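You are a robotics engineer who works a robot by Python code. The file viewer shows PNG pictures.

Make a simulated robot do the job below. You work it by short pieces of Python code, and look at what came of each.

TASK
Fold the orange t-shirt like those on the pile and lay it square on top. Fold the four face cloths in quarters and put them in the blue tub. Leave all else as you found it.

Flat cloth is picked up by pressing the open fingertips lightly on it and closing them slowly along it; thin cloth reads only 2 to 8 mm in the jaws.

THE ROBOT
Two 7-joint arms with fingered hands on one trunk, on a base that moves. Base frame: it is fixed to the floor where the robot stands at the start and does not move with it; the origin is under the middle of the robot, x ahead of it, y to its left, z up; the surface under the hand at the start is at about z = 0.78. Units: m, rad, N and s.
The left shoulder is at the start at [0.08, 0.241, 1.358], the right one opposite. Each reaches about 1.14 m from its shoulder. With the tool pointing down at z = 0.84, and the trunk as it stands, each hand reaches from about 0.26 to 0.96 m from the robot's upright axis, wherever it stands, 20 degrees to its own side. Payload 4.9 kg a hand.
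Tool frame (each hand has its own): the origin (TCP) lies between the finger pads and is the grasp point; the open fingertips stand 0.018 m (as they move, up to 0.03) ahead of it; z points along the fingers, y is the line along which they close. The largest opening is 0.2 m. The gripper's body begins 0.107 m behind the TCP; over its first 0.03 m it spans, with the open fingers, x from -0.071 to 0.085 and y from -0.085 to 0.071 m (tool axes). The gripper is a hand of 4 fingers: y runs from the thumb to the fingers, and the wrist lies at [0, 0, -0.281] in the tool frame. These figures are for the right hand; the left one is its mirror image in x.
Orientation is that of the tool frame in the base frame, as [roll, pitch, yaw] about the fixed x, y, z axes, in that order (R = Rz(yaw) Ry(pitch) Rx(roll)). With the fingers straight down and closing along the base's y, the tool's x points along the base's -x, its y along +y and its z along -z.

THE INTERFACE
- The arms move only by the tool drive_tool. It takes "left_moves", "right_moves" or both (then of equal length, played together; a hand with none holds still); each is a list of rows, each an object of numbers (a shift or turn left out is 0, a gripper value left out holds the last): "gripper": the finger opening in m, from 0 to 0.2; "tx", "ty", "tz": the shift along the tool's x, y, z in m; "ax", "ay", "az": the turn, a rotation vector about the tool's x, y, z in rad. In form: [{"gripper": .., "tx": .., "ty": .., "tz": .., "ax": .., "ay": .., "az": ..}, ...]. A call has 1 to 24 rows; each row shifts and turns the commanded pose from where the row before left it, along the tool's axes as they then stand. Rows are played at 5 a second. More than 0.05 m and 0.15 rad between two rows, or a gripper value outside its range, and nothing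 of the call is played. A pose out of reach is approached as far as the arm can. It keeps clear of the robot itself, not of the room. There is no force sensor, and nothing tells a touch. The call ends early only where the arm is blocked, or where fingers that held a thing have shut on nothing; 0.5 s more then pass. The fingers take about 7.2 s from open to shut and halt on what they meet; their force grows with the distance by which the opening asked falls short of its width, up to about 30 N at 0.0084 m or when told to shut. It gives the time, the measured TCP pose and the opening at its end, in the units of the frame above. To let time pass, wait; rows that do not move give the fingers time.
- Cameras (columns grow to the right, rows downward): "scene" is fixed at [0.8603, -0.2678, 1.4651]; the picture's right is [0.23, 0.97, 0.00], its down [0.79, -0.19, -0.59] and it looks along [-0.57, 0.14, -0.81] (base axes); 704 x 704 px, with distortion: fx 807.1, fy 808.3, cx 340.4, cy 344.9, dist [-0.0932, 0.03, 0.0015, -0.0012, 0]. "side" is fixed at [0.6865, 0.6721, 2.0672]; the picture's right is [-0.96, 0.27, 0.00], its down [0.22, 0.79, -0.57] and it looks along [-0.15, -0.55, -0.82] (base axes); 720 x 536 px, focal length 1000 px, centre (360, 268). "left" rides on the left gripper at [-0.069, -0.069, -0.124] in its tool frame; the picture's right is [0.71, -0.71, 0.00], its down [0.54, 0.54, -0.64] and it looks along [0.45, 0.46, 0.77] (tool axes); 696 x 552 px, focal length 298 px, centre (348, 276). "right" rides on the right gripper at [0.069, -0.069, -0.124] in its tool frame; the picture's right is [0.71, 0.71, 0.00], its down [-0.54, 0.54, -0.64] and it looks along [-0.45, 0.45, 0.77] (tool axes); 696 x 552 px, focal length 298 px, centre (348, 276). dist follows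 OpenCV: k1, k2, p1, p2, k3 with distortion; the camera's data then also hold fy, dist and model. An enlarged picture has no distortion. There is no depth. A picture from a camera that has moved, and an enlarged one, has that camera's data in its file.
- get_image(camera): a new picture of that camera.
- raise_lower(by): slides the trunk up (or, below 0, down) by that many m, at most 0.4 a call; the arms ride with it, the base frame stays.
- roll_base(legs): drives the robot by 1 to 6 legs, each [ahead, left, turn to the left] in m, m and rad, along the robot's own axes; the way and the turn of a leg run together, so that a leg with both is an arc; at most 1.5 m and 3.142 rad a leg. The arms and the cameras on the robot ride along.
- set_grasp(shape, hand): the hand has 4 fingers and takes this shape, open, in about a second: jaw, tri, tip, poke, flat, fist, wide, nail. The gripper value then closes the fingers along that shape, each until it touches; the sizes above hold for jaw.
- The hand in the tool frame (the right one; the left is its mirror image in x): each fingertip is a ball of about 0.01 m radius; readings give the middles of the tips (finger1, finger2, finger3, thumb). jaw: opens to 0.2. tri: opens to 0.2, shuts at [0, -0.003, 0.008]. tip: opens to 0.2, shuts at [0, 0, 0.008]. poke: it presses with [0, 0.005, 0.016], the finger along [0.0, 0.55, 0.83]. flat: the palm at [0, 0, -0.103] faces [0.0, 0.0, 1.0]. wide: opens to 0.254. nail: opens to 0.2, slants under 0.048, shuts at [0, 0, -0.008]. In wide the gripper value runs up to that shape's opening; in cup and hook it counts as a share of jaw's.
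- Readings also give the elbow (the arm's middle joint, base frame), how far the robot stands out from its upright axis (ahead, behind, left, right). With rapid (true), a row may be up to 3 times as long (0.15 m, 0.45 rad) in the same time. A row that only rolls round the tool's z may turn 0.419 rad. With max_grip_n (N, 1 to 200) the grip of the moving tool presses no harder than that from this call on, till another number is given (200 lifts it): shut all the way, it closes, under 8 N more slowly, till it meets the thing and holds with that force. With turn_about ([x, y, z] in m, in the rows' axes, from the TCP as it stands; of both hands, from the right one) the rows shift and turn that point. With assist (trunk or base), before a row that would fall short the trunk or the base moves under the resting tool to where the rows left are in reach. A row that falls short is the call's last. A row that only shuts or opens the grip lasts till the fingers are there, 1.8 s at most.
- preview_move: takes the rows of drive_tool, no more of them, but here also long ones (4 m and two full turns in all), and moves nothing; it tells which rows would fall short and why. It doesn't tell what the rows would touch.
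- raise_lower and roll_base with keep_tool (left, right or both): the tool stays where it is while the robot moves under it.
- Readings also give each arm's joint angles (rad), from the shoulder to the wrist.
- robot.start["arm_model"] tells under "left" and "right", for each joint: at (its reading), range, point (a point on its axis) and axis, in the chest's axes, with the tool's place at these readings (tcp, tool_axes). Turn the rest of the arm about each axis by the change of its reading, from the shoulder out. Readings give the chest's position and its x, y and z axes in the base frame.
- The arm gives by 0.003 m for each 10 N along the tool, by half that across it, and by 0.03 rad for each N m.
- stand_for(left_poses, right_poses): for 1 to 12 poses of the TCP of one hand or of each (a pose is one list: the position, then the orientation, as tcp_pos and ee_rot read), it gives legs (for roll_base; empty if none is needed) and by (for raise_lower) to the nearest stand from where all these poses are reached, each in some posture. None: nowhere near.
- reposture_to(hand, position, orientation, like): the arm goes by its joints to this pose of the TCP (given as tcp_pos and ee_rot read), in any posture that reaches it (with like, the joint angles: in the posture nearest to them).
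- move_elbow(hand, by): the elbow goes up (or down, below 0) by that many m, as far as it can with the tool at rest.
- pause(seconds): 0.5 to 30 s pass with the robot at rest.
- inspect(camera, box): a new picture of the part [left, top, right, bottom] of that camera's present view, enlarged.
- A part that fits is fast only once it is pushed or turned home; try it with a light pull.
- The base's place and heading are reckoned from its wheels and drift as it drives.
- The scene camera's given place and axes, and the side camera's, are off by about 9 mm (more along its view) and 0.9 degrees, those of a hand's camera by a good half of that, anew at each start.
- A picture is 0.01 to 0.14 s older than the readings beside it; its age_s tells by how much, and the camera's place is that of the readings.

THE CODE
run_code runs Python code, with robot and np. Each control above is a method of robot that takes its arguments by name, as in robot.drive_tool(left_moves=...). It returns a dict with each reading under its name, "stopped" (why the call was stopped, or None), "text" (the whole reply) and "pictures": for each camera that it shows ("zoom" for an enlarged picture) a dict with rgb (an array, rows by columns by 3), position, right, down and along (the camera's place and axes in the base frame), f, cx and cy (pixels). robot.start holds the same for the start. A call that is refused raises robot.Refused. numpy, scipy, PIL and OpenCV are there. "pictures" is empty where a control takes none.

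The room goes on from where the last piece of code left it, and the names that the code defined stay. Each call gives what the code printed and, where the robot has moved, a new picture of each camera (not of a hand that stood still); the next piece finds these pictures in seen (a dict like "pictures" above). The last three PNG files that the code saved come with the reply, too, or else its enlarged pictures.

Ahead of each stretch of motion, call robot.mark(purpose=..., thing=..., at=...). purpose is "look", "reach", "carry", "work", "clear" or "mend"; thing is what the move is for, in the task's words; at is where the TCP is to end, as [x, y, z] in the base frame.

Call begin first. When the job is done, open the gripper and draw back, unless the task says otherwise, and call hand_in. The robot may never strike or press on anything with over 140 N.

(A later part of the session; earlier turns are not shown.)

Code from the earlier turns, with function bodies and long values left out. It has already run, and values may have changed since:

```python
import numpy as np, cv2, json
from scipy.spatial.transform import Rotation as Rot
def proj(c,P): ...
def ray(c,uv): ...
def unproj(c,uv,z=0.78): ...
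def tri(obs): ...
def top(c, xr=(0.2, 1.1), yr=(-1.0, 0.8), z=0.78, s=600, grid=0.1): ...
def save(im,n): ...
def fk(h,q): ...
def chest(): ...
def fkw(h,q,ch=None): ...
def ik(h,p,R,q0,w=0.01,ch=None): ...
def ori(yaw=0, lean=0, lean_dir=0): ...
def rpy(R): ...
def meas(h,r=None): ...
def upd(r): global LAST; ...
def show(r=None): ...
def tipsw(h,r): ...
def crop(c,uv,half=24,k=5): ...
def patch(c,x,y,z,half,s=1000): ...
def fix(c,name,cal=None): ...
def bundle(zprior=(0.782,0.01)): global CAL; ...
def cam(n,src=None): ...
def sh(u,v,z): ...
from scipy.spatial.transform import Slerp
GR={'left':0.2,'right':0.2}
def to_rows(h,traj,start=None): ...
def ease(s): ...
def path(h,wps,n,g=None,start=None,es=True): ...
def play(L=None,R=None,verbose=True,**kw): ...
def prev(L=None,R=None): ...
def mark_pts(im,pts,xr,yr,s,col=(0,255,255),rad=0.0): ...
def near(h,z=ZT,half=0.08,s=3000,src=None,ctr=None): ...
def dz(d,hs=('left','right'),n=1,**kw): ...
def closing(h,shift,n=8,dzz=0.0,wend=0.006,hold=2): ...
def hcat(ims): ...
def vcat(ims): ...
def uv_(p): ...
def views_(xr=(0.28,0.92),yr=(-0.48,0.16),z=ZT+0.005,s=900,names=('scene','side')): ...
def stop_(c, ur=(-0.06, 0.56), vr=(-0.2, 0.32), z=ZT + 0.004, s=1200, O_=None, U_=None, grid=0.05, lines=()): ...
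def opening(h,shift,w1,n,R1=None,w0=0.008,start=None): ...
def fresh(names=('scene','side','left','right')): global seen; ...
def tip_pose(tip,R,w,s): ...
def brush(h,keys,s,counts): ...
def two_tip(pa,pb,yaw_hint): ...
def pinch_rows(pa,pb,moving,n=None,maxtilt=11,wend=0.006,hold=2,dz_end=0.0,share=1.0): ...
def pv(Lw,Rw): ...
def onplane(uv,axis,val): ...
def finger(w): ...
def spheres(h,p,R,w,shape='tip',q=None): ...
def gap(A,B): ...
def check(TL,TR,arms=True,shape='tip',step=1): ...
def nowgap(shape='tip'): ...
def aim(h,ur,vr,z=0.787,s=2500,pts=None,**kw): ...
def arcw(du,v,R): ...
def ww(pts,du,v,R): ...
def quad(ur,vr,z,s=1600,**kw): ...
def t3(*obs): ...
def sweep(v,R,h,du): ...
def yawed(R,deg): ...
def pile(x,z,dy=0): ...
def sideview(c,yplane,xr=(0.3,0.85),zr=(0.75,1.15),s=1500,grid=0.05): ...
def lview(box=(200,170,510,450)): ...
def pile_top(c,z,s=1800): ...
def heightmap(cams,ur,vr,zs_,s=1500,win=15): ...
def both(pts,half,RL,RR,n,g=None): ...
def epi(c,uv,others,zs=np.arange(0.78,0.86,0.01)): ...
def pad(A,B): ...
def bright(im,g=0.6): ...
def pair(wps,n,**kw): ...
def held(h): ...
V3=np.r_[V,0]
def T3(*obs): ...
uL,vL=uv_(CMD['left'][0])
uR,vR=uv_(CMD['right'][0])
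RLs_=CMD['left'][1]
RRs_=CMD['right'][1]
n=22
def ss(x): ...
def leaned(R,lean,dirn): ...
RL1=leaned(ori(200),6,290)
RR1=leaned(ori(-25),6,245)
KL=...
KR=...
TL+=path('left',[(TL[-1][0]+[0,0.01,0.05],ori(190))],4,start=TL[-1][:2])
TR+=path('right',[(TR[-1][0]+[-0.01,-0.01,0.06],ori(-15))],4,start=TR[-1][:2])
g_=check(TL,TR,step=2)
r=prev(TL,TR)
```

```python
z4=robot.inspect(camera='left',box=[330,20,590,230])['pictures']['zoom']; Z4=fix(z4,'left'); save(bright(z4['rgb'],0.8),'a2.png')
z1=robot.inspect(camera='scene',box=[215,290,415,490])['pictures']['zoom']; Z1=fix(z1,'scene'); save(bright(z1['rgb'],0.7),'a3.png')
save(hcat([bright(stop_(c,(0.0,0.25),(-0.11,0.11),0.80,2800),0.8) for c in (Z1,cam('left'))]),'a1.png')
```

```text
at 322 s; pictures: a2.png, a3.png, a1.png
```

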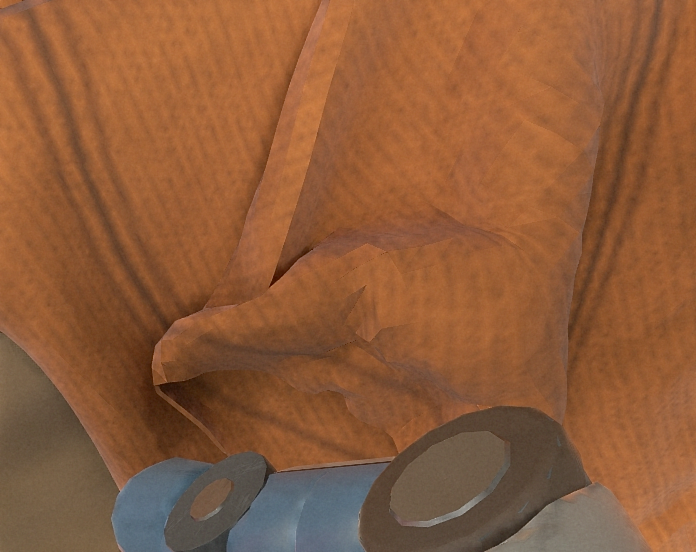

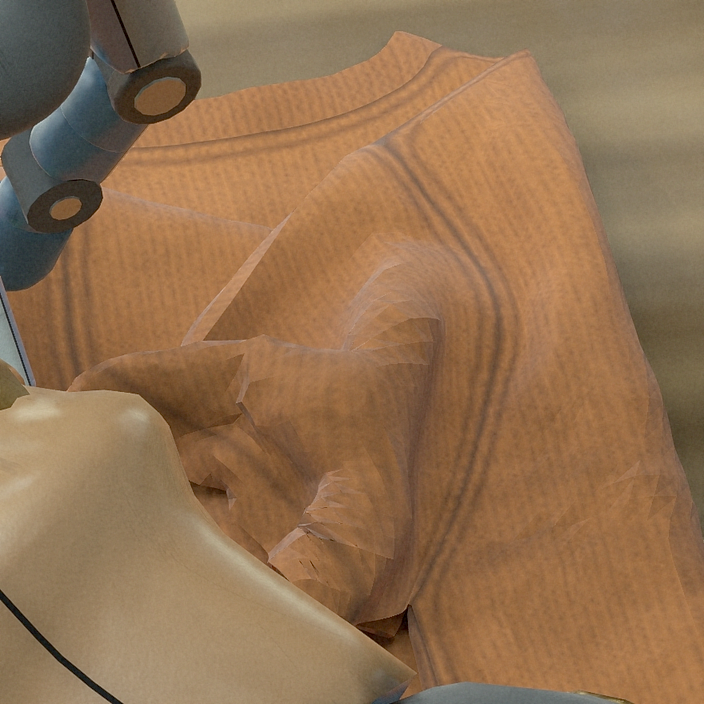

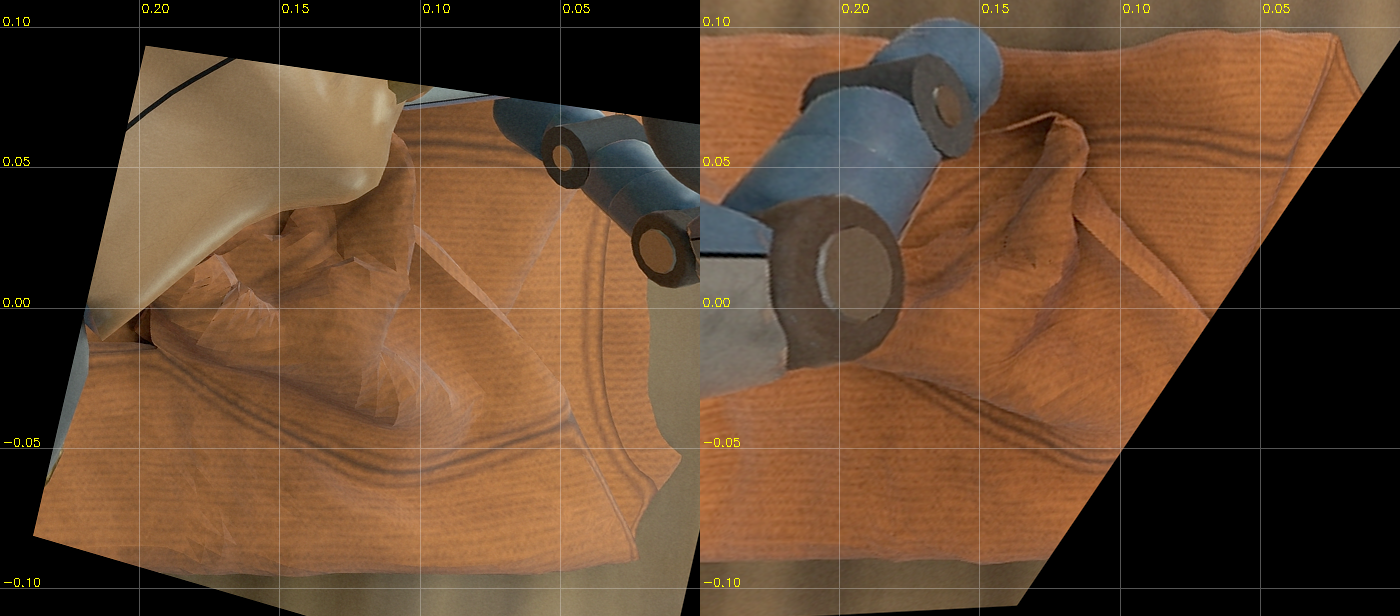

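```python
def spheres(h,p,R,w,shape='tip',q=None):
    S_=[]
    def chain(pts,r):
        for a,b in zip(pts,pts[1:]):
            for t in np.linspace(0,1,6): S_.append(np.r_[a+(b-a)*t,r])
    f=finger(w)
    for s in (1,-1):
        ch=[np.array([0,s*a,b]) for a,b in f]; chain(ch[:3],0.013); chain(ch[2:],0.0105)
        wide=np.array([[0.056,-0.103],[0.099,-0.064],[0.124,-0.035],[0.146,-0.013]])
        idl=[f] if shape=='jaw' else ([finger(0.213),finger(0.235)] if shape=='shut' else [wide]+([finger(0.213)] if w<0.012 else []))
        for g in idl:
            ch=[np.array([s*a,0,b]) for a,b in g]; chain(ch[:3],0.013); chain(ch[2:],0.0105)
    for a in np.radians(np.arange(0,360,22.5)):
        for z in (-0.122,-0.14): S_.append(np.r_[0.051*np.cos(a),0.051*np.sin(a),z,0.02])
    chain([np.array([0,0,-0.15]),np.array([0,0,-0.281])],0.042)
    sx=1 if h=='right' else -1
    chain([np.array([0.035*sx,-0.035,-0.15]),np.array([0.072*sx,-0.072,-0.13])],0.016)
    S_=np.array(S_); S_[:,:3]=S_[:,:3]@R.T+p
    if q is not None:
        pts=fkw(h,q)[2]; ex=[np.r_[pts[3]+(pts[5]-pts[3])*t,0.062-0.02*t] for t in np.linspace(0,1,14)]+[np.r_[pts[1]+(pts[3]-pts[1])*t,0.065] for t in np.linspace(0,1,10)]
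        S_=np.vstack([S_,ex])
    return S_
def lowest(h,T,shape='shut',w=0.004):
    out=[]
    for p,R,g in T:
        if g is not None: w=max(g,0.004)
        S_=spheres(h,p,R,w,shape); out.append(round(float((S_[:,2]-S_[:,3]).min()),3))
    return out
def steps(h,T,start=None):
    rw=to_rows(h,T,start); return round(max(np.linalg.norm([a['tx'],a['ty'],a['tz']]) for a in rw),3),round(max(np.linalg.norm([a['ax'],a['ay'],a['az']]) for a in rw),3)
up=0.052
La=sh(up,-0.115,0.7875); Lb=sh(up,-0.058,0.7915)
Ra=sh(up,0.120,0.7882); Rb=sh(up,0.063,0.7925)
pL0,RL0,wL=two_tip(La,Lb,0); pR0,RR0,wR=two_tip(Ra,Rb,0)
PL=pinch_rows(La,Lb,'a',n=8,maxtilt=14); PR=pinch_rows(Ra,Rb,'a',n=8,maxtilt=14)
def halffold(sL,sR,uend=0.44,n=34,hh=0.15,zend=0.835,leanmid=62,leanend=24):
    out={}
    for h,s,sg,y0 in (('left',sL,1,179),('right',sR,-1,-1)):
        u0,v0=uv_(s[0]); l0=np.degrees(np.arccos(-s[1][2,2])); T=[]
        for i in range(1,n+1):
            t=ease(i/n); a=np.pi*t
            u=(u0+uend)/2+(u0-uend)/2*np.cos(a); z=s[0][2]+(zend-s[0][2])*t+hh*np.sin(a)
            roll=180*(0.75*t+0.25*ss(t)); lean=l0+(leanend-l0)*t+(leanmid-(l0+leanend)/2)*np.sin(a)**0.8
            v=v0-sg*0.005*np.sin(a)-sg*0.002*t
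            T.append((sh(u,v,z),leaned(ori(y0+sg*roll),lean,-1-sg*90),None))
        out[h]=T
    return out['left'],out['right']
FL,FR=halffold(PL[-1],PR[-1])
print(uv_(PL[-1][0]),uv_(PR[-1][0]),steps('left',FL,PL[-1][:2]),steps('right',FR,PR[-1][:2]))
print(lowest('left',FL))
AL=path('left',[(sh(0.08,0.0,0.885),ori(184)),(pL0+[0,0,0.045],RL0)],14,g=wL); AR=path('right',[(sh(0.36,0.10,0.885),ori(-10)),(sh(0.15,0.125,0.875),ori(-1)),(pR0+[0,0,0.045],RR0)],14,g=wR)
check(AL+PL,AR+PR,step=2)
GR0=dict(GR); check(AL+PL+FL,AR+PR+FR,shape='shut',step=2)
print(steps('left',AL),steps('right',AR))
r=prev(AL[::3]+PL[-1:]+FL[1::2],AR[::3]+PR[-1:]+FR[1::2])
```

```text
[ 0.052  -0.0721] [0.052  0.0771] (np.float64(0.023), np.float64(0.136)) (np.float64(0.023), np.float64(0.136))
[0.783, 0.791, 0.799, 0.806, 0.813, 0.819, 0.825, 0.83, 0.833, 0.835, 0.837, 0.838, 0.838, 0.838, 0.838, 0.839, 0.839, 0.84, 0.842, 0.844, 0.845, 0.847, 0.848, 0.849, 0.848, 0.847, 0.845, 0.843, 0.839, 0.835, 0.83, 0.824, 0.818, 0.812]
gaps mm [31, -5, 44, 34, 49, 45, 31, 29, 29, 29, 32, 32, 32] q {'left': array([ 0.2875,  1.1275, -1.978 ,  2.0298,  0.9453, -1.2923,  0.2957]), 'right': array([ 1.3971,  1.3221, -2.2828,  2.3241,  0.95  , -1.1216, -0.4524])}
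gaps mm [51, 10, 48, 55, 49, 45, 31, 29, 29, 29, 32, 32, 40, 57, 70, 44, 21, 7, 1, 2, 6, 11, 16, 24, 38, 56, 78, 91, 75, 67] q {'left': array([ 0.1867,  1.2149, -1.6468,  1.0581,  1.5907, -1.0202,  2.3547]), 'right': array([ 0.6528,  1.6164, -2.3596,  1.2246,  2.5193, -0.7622,  1.6023])}
(np.float64(0.018), np.float64(0.021)) (np.float64(0.041), np.float64(0.029))
every row is in reach
left fingertips at the last pose, as now bent (base frame): [[0.917, -0.127, 0.848], [0.771, -0.107, 0.818], [0.625, -0.121, 0.848], [0.77, -0.157, 0.84]]
right fingertips at the last pose, as now bent (base frame): [[0.914, -0.288, 0.846], [0.768, -0.303, 0.816], [0.622, -0.284, 0.847], [0.769, -0.252, 0.839]]
at 322 s; pictures: scene, side
```

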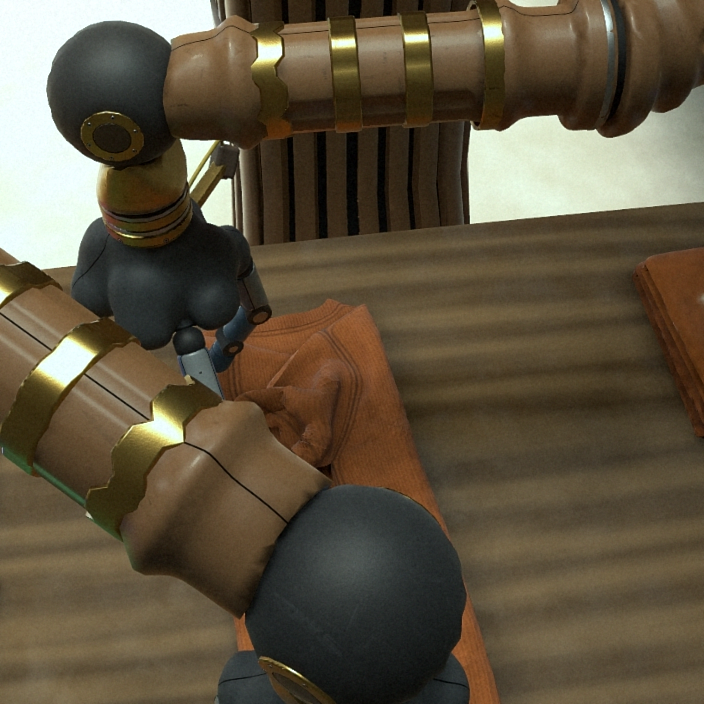

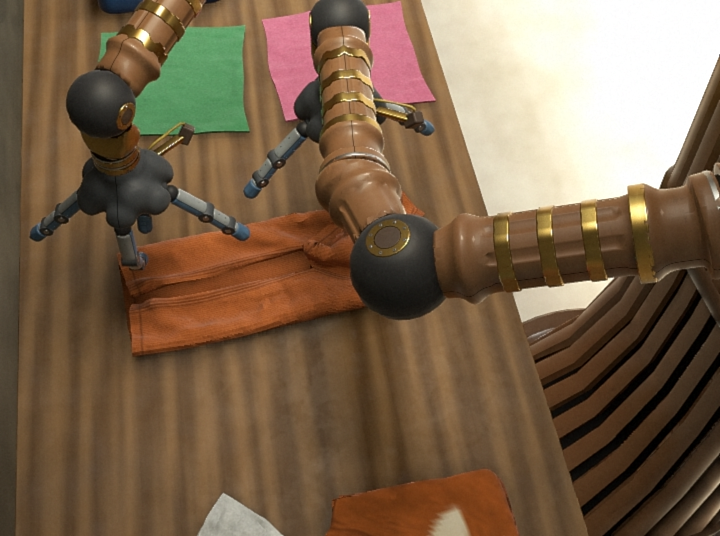

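```python
def halffold(sL,sR,uend=0.44,n=36,hh=0.15,zend=0.835,leanmid=68,leanend=24,stag=14):
    out={}
    for h,s,sg,y0 in (('left',sL,1,179),('right',sR,-1,-1)):
        u0,v0=uv_(s[0]); l0=np.degrees(np.arccos(-s[1][2,2])); T=[]
        for i in range(1,n+1):
            t=ease(i/n); a=np.pi*t
            u=(u0+uend)/2+(u0-uend)/2*np.cos(a); z=s[0][2]+(zend-s[0][2])*t+hh*np.sin(a)
            roll=180*(0.55*t+0.45*ss(t))+sg*stag*np.sin(a)**2; lean=l0+(leanend-l0)*t+(leanmid-(l0+leanend)/2)*np.sin(a)**0.8
            v=v0-sg*0.005*np.sin(a)-sg*0.002*t
            T.append((sh(u,v,z),leaned(ori(y0+sg*roll),lean,-1-sg*90),None))
        out[h]=T
    return out['left'],out['right']
FL,FR=halffold(PL[-1],PR[-1])
print(steps('left',FL,PL[-1][:2]),steps('right',FR,PR[-1][:2])); print(lowest('left',FL)); print(lowest('right',FR))
AL=path('left',[(sh(0.08,0.0,0.885),ori(184)),(pL0+[0,0,0.045],RL0)],9,g=wL); AL+=[AL[-1]]*6
AR=path('right',[(sh(0.40,0.11,0.885),ori(-12)),(sh(0.17,0.135,0.875),ori(-1)),(pR0+[0,0,0.045],RR0)],15,g=wR)
check(AL+PL,AR+PR,step=1)
check(AL+PL+FL,AR+PR+FR,shape='shut',step=2)
print(steps('left',AL),steps('right',AR))
r=prev(AL[::3]+PL[-1:]+FL[1::2],AR[::3]+PR[-1:]+FR[1::2])
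```

```text
(np.float64(0.022), np.float64(0.155)) (np.float64(0.022), np.float64(0.151))
[0.783, 0.79, 0.798, 0.805, 0.812, 0.817, 0.822, 0.825, 0.827, 0.828, 0.827, 0.826, 0.826, 0.826, 0.827, 0.83, 0.833, 0.838, 0.843, 0.848, 0.853, 0.857, 0.86, 0.861, 0.862, 0.861, 0.859, 0.856, 0.852, 0.847, 0.842, 0.837, 0.831, 0.823, 0.817, 0.812]
[0.783, 0.791, 0.799, 0.807, 0.814, 0.822, 0.829, 0.835, 0.84, 0.845, 0.848, 0.85, 0.85, 0.849, 0.847, 0.845, 0.842, 0.838, 0.836, 0.834, 0.833, 0.834, 0.835, 0.838, 0.84, 0.843, 0.844, 0.845, 0.844, 0.842, 0.839, 0.835, 0.831, 0.823, 0.817, 0.812]
gaps mm [27, 7, 35, 66, 97, 120, 116, 121, 132, 119, 101, 76, 54, 39, 30, 29, 29, 29, 29, 29, 30, 32, 32, 32, 32] q {'left': array([ 0.2883,  1.1258, -1.977 ,  2.0298,  0.9446, -1.2939,  0.2945]), 'right': array([ 1.4048,  1.3135, -2.2787,  2.3241,  0.9492, -1.1315, -0.4602])}
gaps mm [53, 59, 104, 133, 136, 101, 54, 30, 29, 29, 30, 32, 32, 49, 67, 72, 51, 37, 36, 45, 55, 61, 61, 56, 52, 54, 64, 81, 98, 84, 67] q {'left': array([ 0.1782,  1.2765, -1.756 ,  1.0581,  1.7031, -0.9534,  2.3486]), 'right': array([ 0.6117,  1.6537, -2.4458,  1.2245,  2.6548, -0.7308,  1.5274])}
(np.float64(0.028), np.float64(0.032)) (np.float64(0.044), np.float64(0.032))
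every row is in reach
left fingertips at the last pose, as now bent (base frame): [[0.917, -0.127, 0.848], [0.771, -0.107, 0.818], [0.625, -0.121, 0.848], [0.77, -0.157, 0.84]]
right fingertips at the last pose, as now bent (base frame): [[0.914, -0.288, 0.846], [0.768, -0.303, 0.816], [0.622, -0.284, 0.847], [0.769, -0.252, 0.839]]
at 322 s; pictures: scene, side
```

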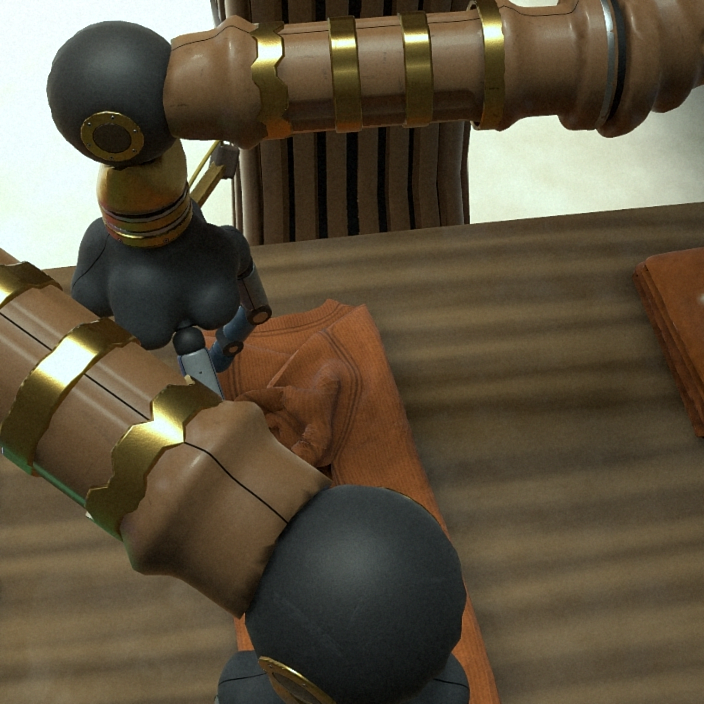

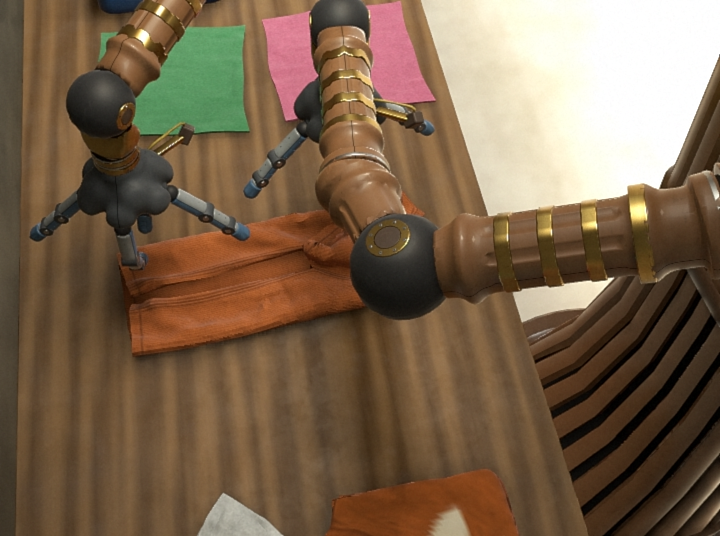

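```python
AL=path('left',[(sh(0.072,0.04,0.882),ori(186)),(pL0+[0,0,0.045],RL0)],10,g=wL); AL+=[AL[-1]]*6
AR=path('right',[(sh(0.436,0.095,0.89),ori(-12)),(sh(0.19,0.135,0.878),ori(-1)),(pR0+[0,0,0.045],RR0)],16,g=wR)
g_=check(AL,AR,step=1); print(steps('left',AL),steps('right',AR))
if g_>=18:
    robot.mark(purpose='reach',thing='orange t-shirt, both shoulder corners',at=list(map(float,pL0)))
    play(AL,AR,verbose=False)
    fresh()
    save(hcat([aim('left',(-0.03,0.15),(-0.15,0.03),z=0.79,s=3600),aim('right',(-0.03,0.15),(-0.03,0.15),z=0.79,s=3600)]),'a2.png')
    save(quad((-0.03,0.53),(-0.16,0.16),0.79,s=1250,lines=(0.098,0,-0.094)),'a1.png')
```

```text
gaps mm [36, 31, 51, 70, 84, 104, 129, 119, 122, 134, 116, 96, 72, 52, 38, 30] q {'left': array([ 0.2562,  1.1968, -1.9161,  2.0838,  1.0522, -1.4097,  0.3326]), 'right': array([ 1.3795,  1.3742, -2.204 ,  2.4101,  0.9811, -1.2556, -0.3877])}
(np.float64(0.026), np.float64(0.028)) (np.float64(0.049), np.float64(0.029))
at 326 s; pictures: scene, right, left, side, a2.png, a1.png
```

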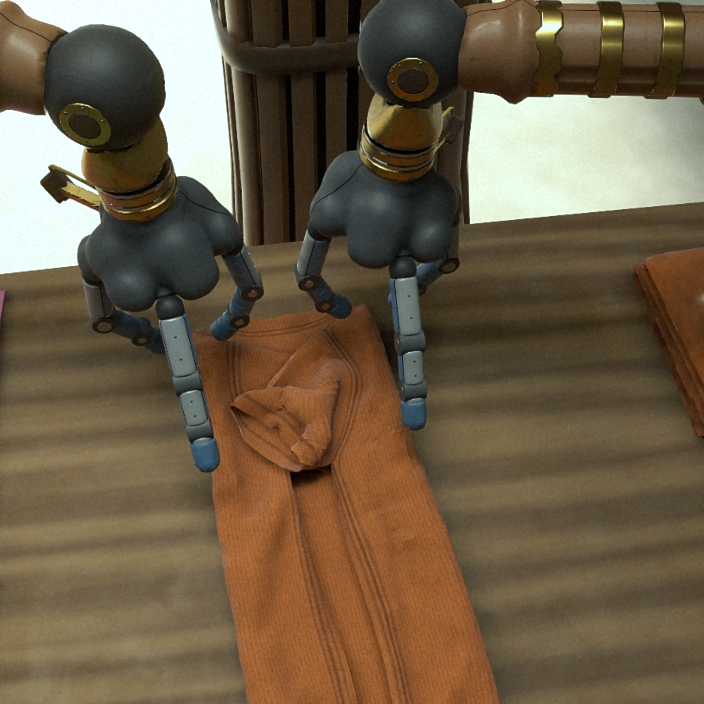

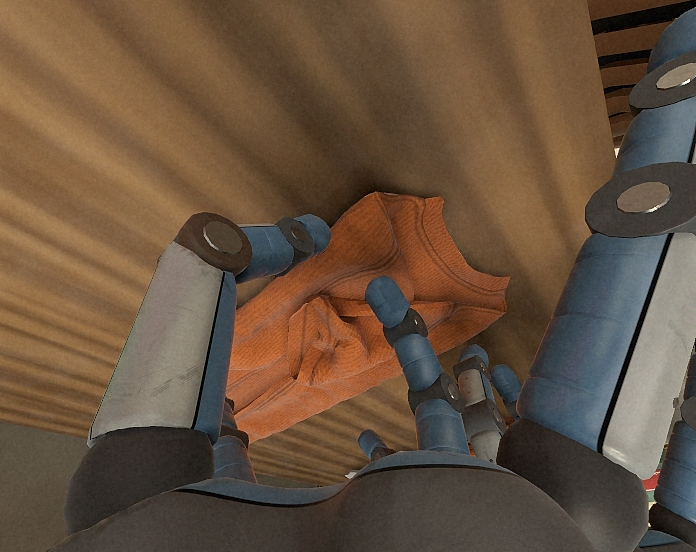

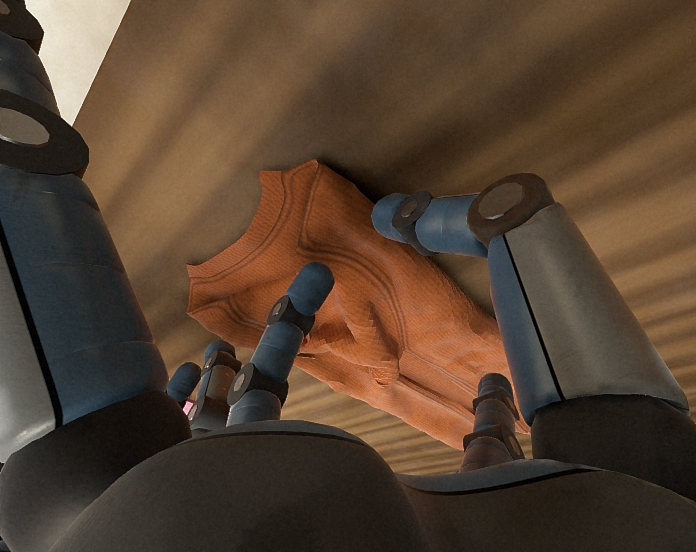

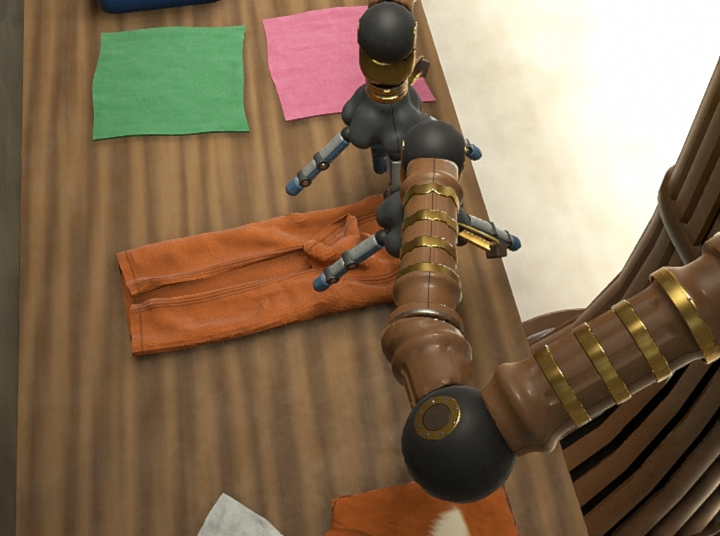

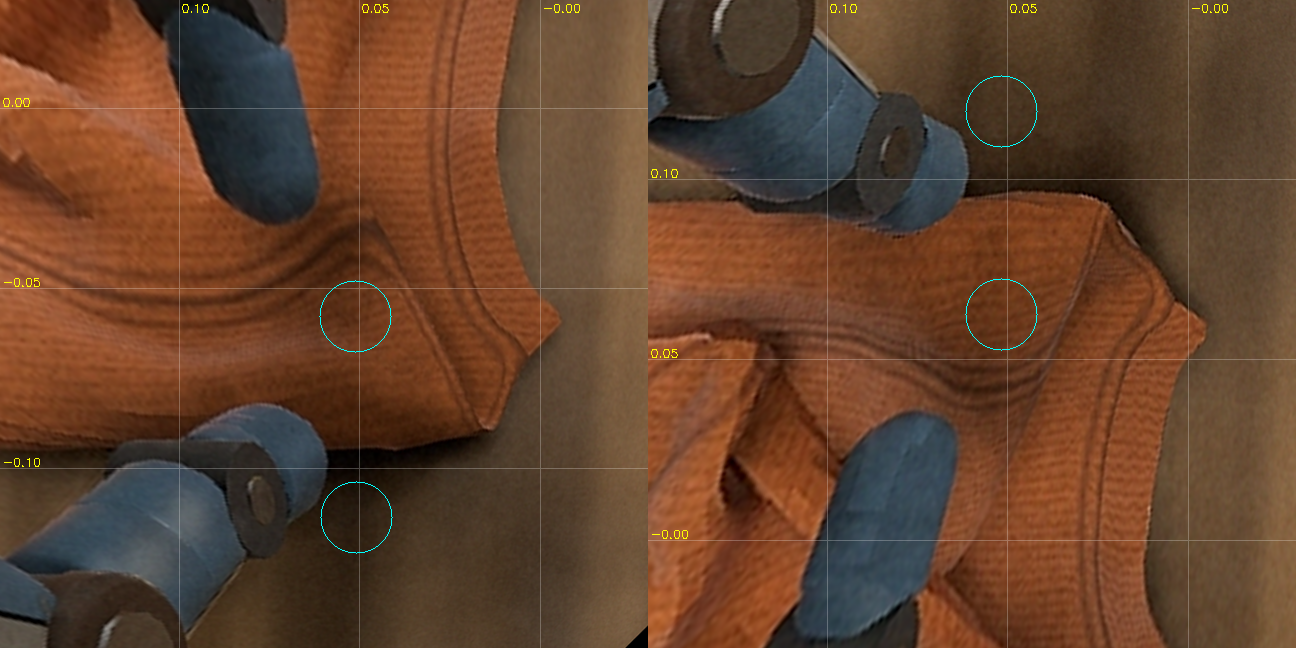

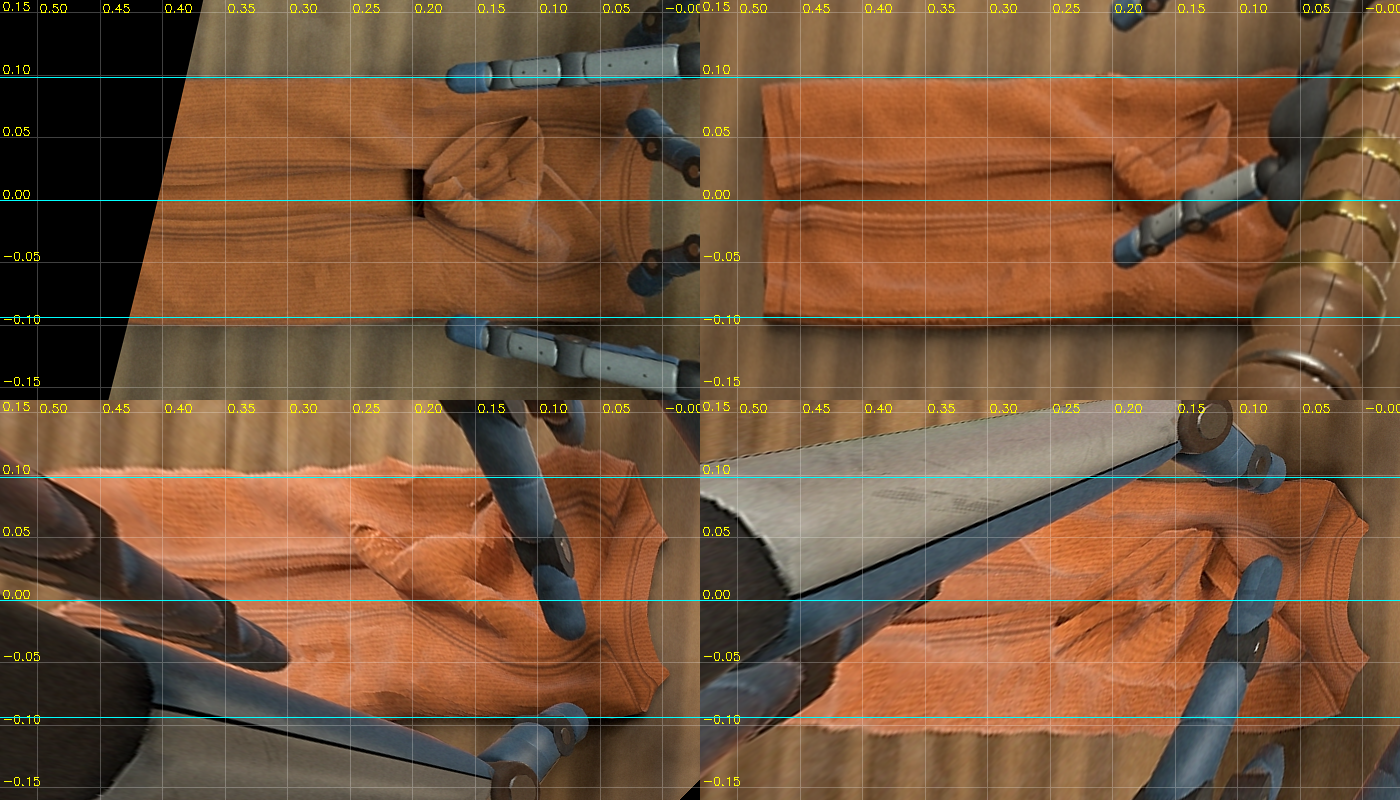

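```python
TL=path('left',[(pL0,RL0)],4)+PL; TR=path('right',[(pR0,RR0)],4)+PR
robot.mark(purpose='reach',thing='orange t-shirt, pinch both shoulder corners',at=list(map(float,PL[-1][0])))
play(TL,TR)
FL,FR=halffold(PL[-1],PR[-1],n=38,uend=0.436)
print(steps('left',FL),steps('right',FR))
if held('left') and held('right'):
    robot.mark(purpose='work',thing='orange t-shirt, fold it in half',at=list(map(float,FL[-1][0])))
    play(FL[:8],FR[:8])
```

```text
t 329.6 stopped None
left [ 0.3825 -0.125   0.7988] err [-0.7 -1.2  1.4] rot [ 0.2 -0.2 -0.1] grip 0.0155 q [0.284, 1.129, -1.981, 2.033, 0.941, -1.293, 0.3]
right [ 0.3808 -0.2737  0.7995] err [ 0.2 -0.7  1.3] rot [-0.2  0.   0.2] grip 0.017 q [1.401, 1.312, -2.279, 2.327, 0.944, -1.136, -0.456]
left tips [[-0.1146, 0.0002, 0.0062], [-0.0001, 0.0066, 0.0027], [0.1173, -0.0002, 0.0055], [-0.0002, -0.0124, 0.0045]]
right tips [[0.116, 0.0003, 0.006], [-0.0001, 0.0077, 0.002], [-0.1181, -0.0005, 0.0066], [-0.0002, -0.0112, 0.0049]]
(np.float64(0.021), np.float64(0.147)) (np.float64(0.021), np.float64(0.143))
t 331.8 stopped None
left [ 0.4043 -0.1224  0.8731] err [-0.7 -0.8  0.7] rot [-0.3  0.3 -0.2] grip 0.0152 q [0.766, 1.005, -2.007, 2.21, 0.902, -0.918, 0.365]
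right [ 0.4026 -0.2764  0.8741] err [ 0.3 -0.4  1. ] rot [-0.1  0.   0.3] grip 0.0167 q [1.663, 1.335, -2.142, 2.196, 1.684, -0.911, -0.888]
left tips [[-0.1146, 0.0002, 0.0062], [0.0001, 0.0078, 0.003], [0.1164, 0.0, 0.006], [-0.0002, -0.0124, 0.0045]]
right tips [[0.116, 0.0003, 0.006], [-0.0004, 0.0084, 0.0021], [-0.116, 0.0001, 0.0062], [-0.0002, -0.0112, 0.0049]]
at 332 s; pictures: scene, right, left, side
```

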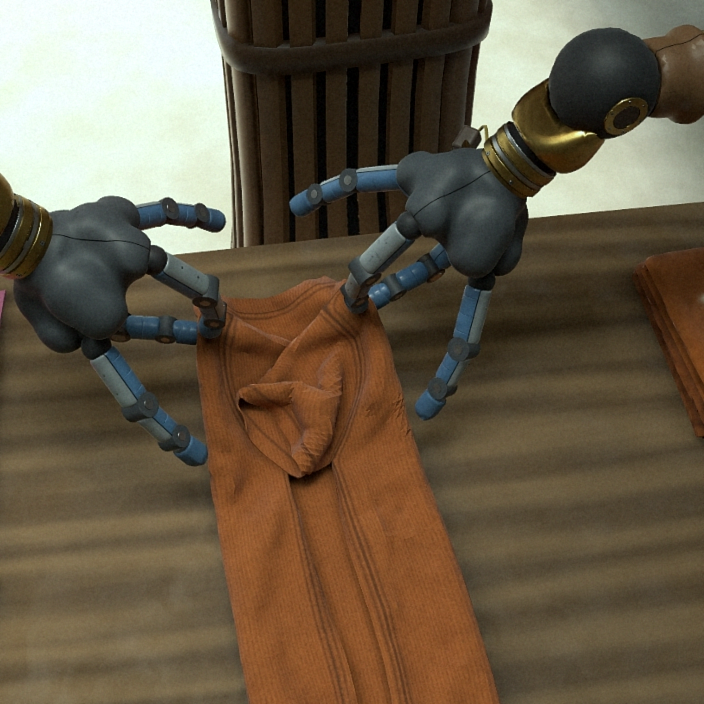

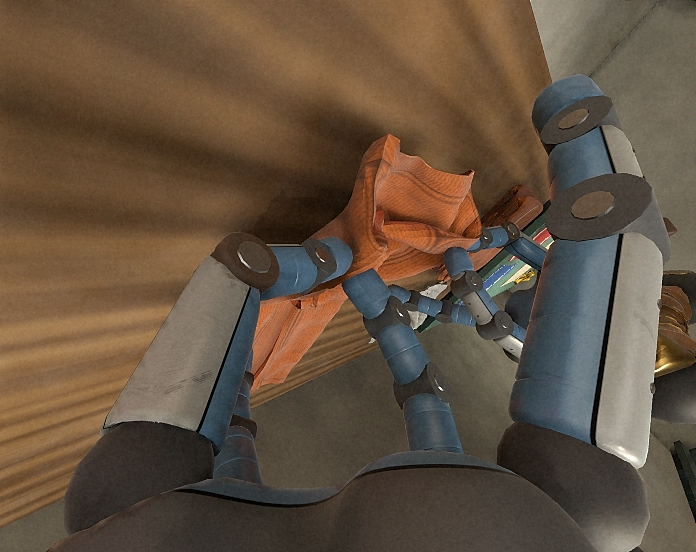

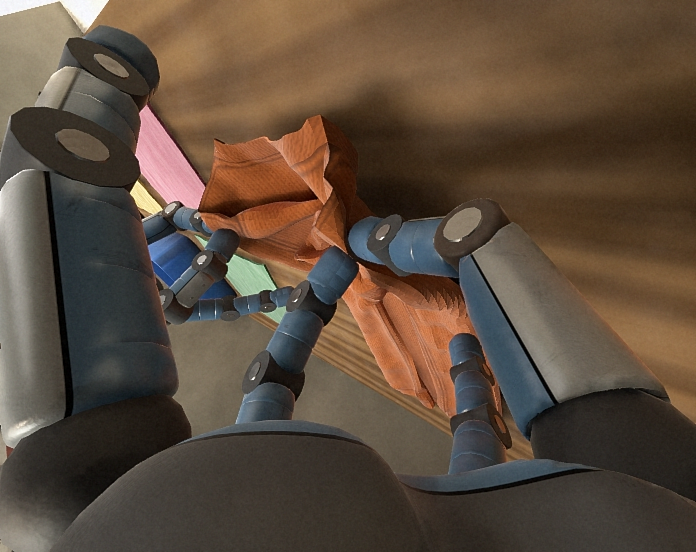

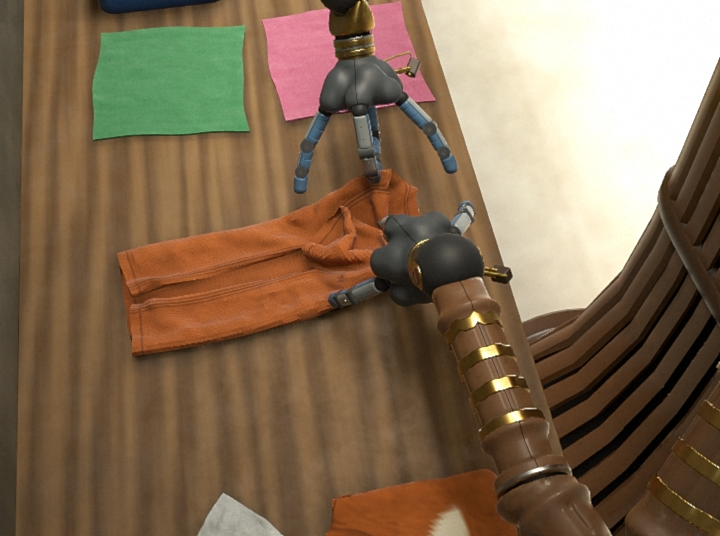

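```python
z4=robot.inspect(camera='left',box=[180,100,420,300])['pictures']['zoom']
z5=robot.inspect(camera='right',box=[280,110,520,310])['pictures']['zoom']
z1=robot.inspect(camera='scene',box=[170,250,420,420])['pictures']['zoom']
save(hcat([bright(z4['rgb'],0.8),bright(z5['rgb'],0.8)]),'a1.png'); save(bright(z1['rgb'],0.7),'a2.png')
Z4=fix(z4,'left');Z5=fix(z5,'right');Z1=fix(z1,'scene')
```

```text
at 332 s; pictures: a1.png, a2.png
```

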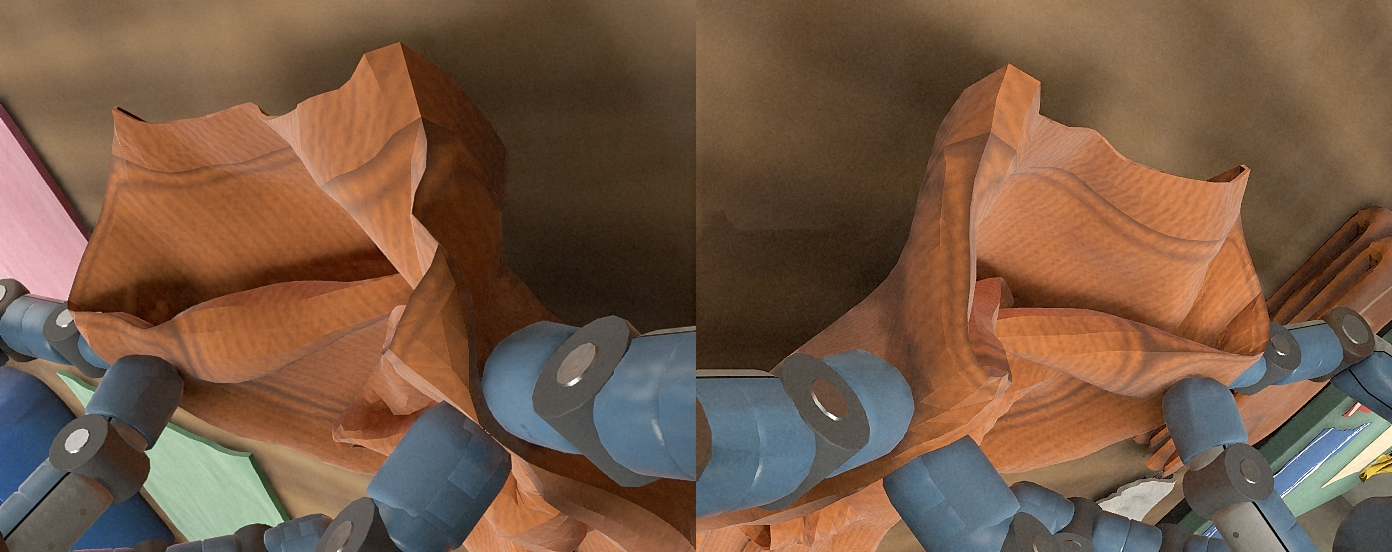

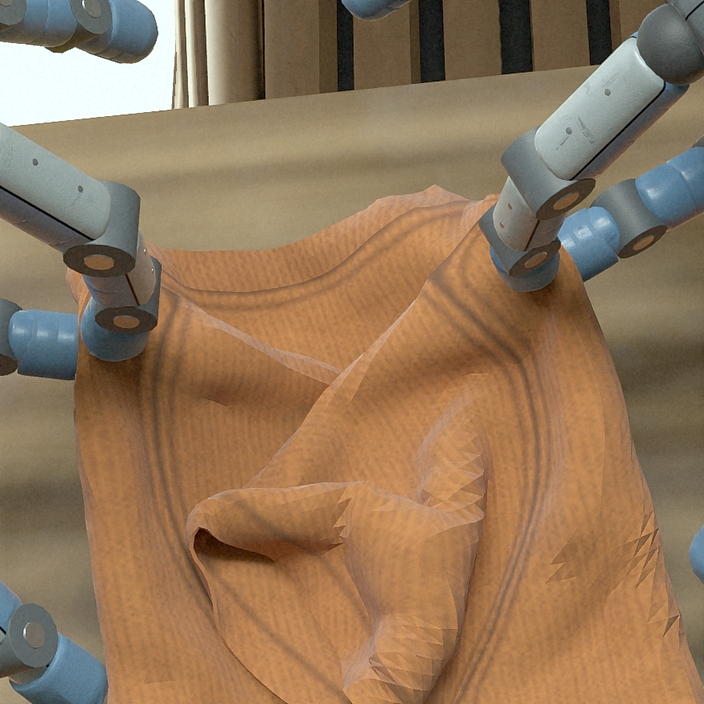

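```python
FL2=[(p-V3*0.006*ss((i+1)/6),R,g) for i,(p,R,g) in enumerate(FL[8:])]; FR2=[(p+V3*0.006*ss((i+1)/6),R,g) for i,(p,R,g) in enumerate(FR[8:])]
g_=check(FL2,FR2,shape='shut',step=3)
r=prev(FL2,FR2)
if 'every row' in r['text'] and g_>25:
    play(FL2[:24],FR2[:24])
    save(quad((0.15,0.55),(-0.16,0.16),0.80,s=1700,lines=(0.098,0,-0.094)),'a1.png')
```

```text
gaps mm [48, 43, 54, 67, 70, 64, 64, 79, 104, 95, 79] q {'left': array([ 0.1946,  1.2815, -1.7695,  1.081 ,  1.7055, -0.9467,  2.3555]), 'right': array([ 0.6028,  1.6708, -2.4871,  1.2306,  2.719 , -0.7191,  1.4828])}
every row is in reach
left fingertips at the last pose, as now bent (base frame): [[0.882, -0.128, 0.831], [0.767, -0.117, 0.83], [0.651, -0.124, 0.831], [0.766, -0.136, 0.837]]
right fingertips at the last pose, as now bent (base frame): [[0.881, -0.286, 0.829], [0.764, -0.293, 0.83], [0.649, -0.283, 0.83], [0.765, -0.274, 0.835]]
t 337.3 stopped None
left [ 0.7573 -0.1212  0.8793] err [-0.  -0.2  0.4] rot [-0.2  0.   0. ] grip 0.0149 q [0.393, 1.161, -1.637, 1.23, 1.824, -0.859, 1.955]
right [ 0.7548 -0.2875  0.879 ] err [ 0.4  1.5 -0. ] rot [-0.1  0.2  0.1] grip 0.0167 q [0.899, 1.382, -1.96, 1.18, 2.379, -1.035, 1.257]
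left tips [[-0.1146, 0.0002, 0.0062], [-0.0019, 0.0079, 0.0028], [0.1164, 0.0, 0.006], [-0.0002, -0.0124, 0.0045]]
right tips [[0.116, 0.0003, 0.006], [0.0023, 0.0084, 0.0021], [-0.116, 0.0001, 0.0062], [-0.0001, -0.0112, 0.0046]]
at 338 s; pictures: scene, right, left, side, a1.png
```

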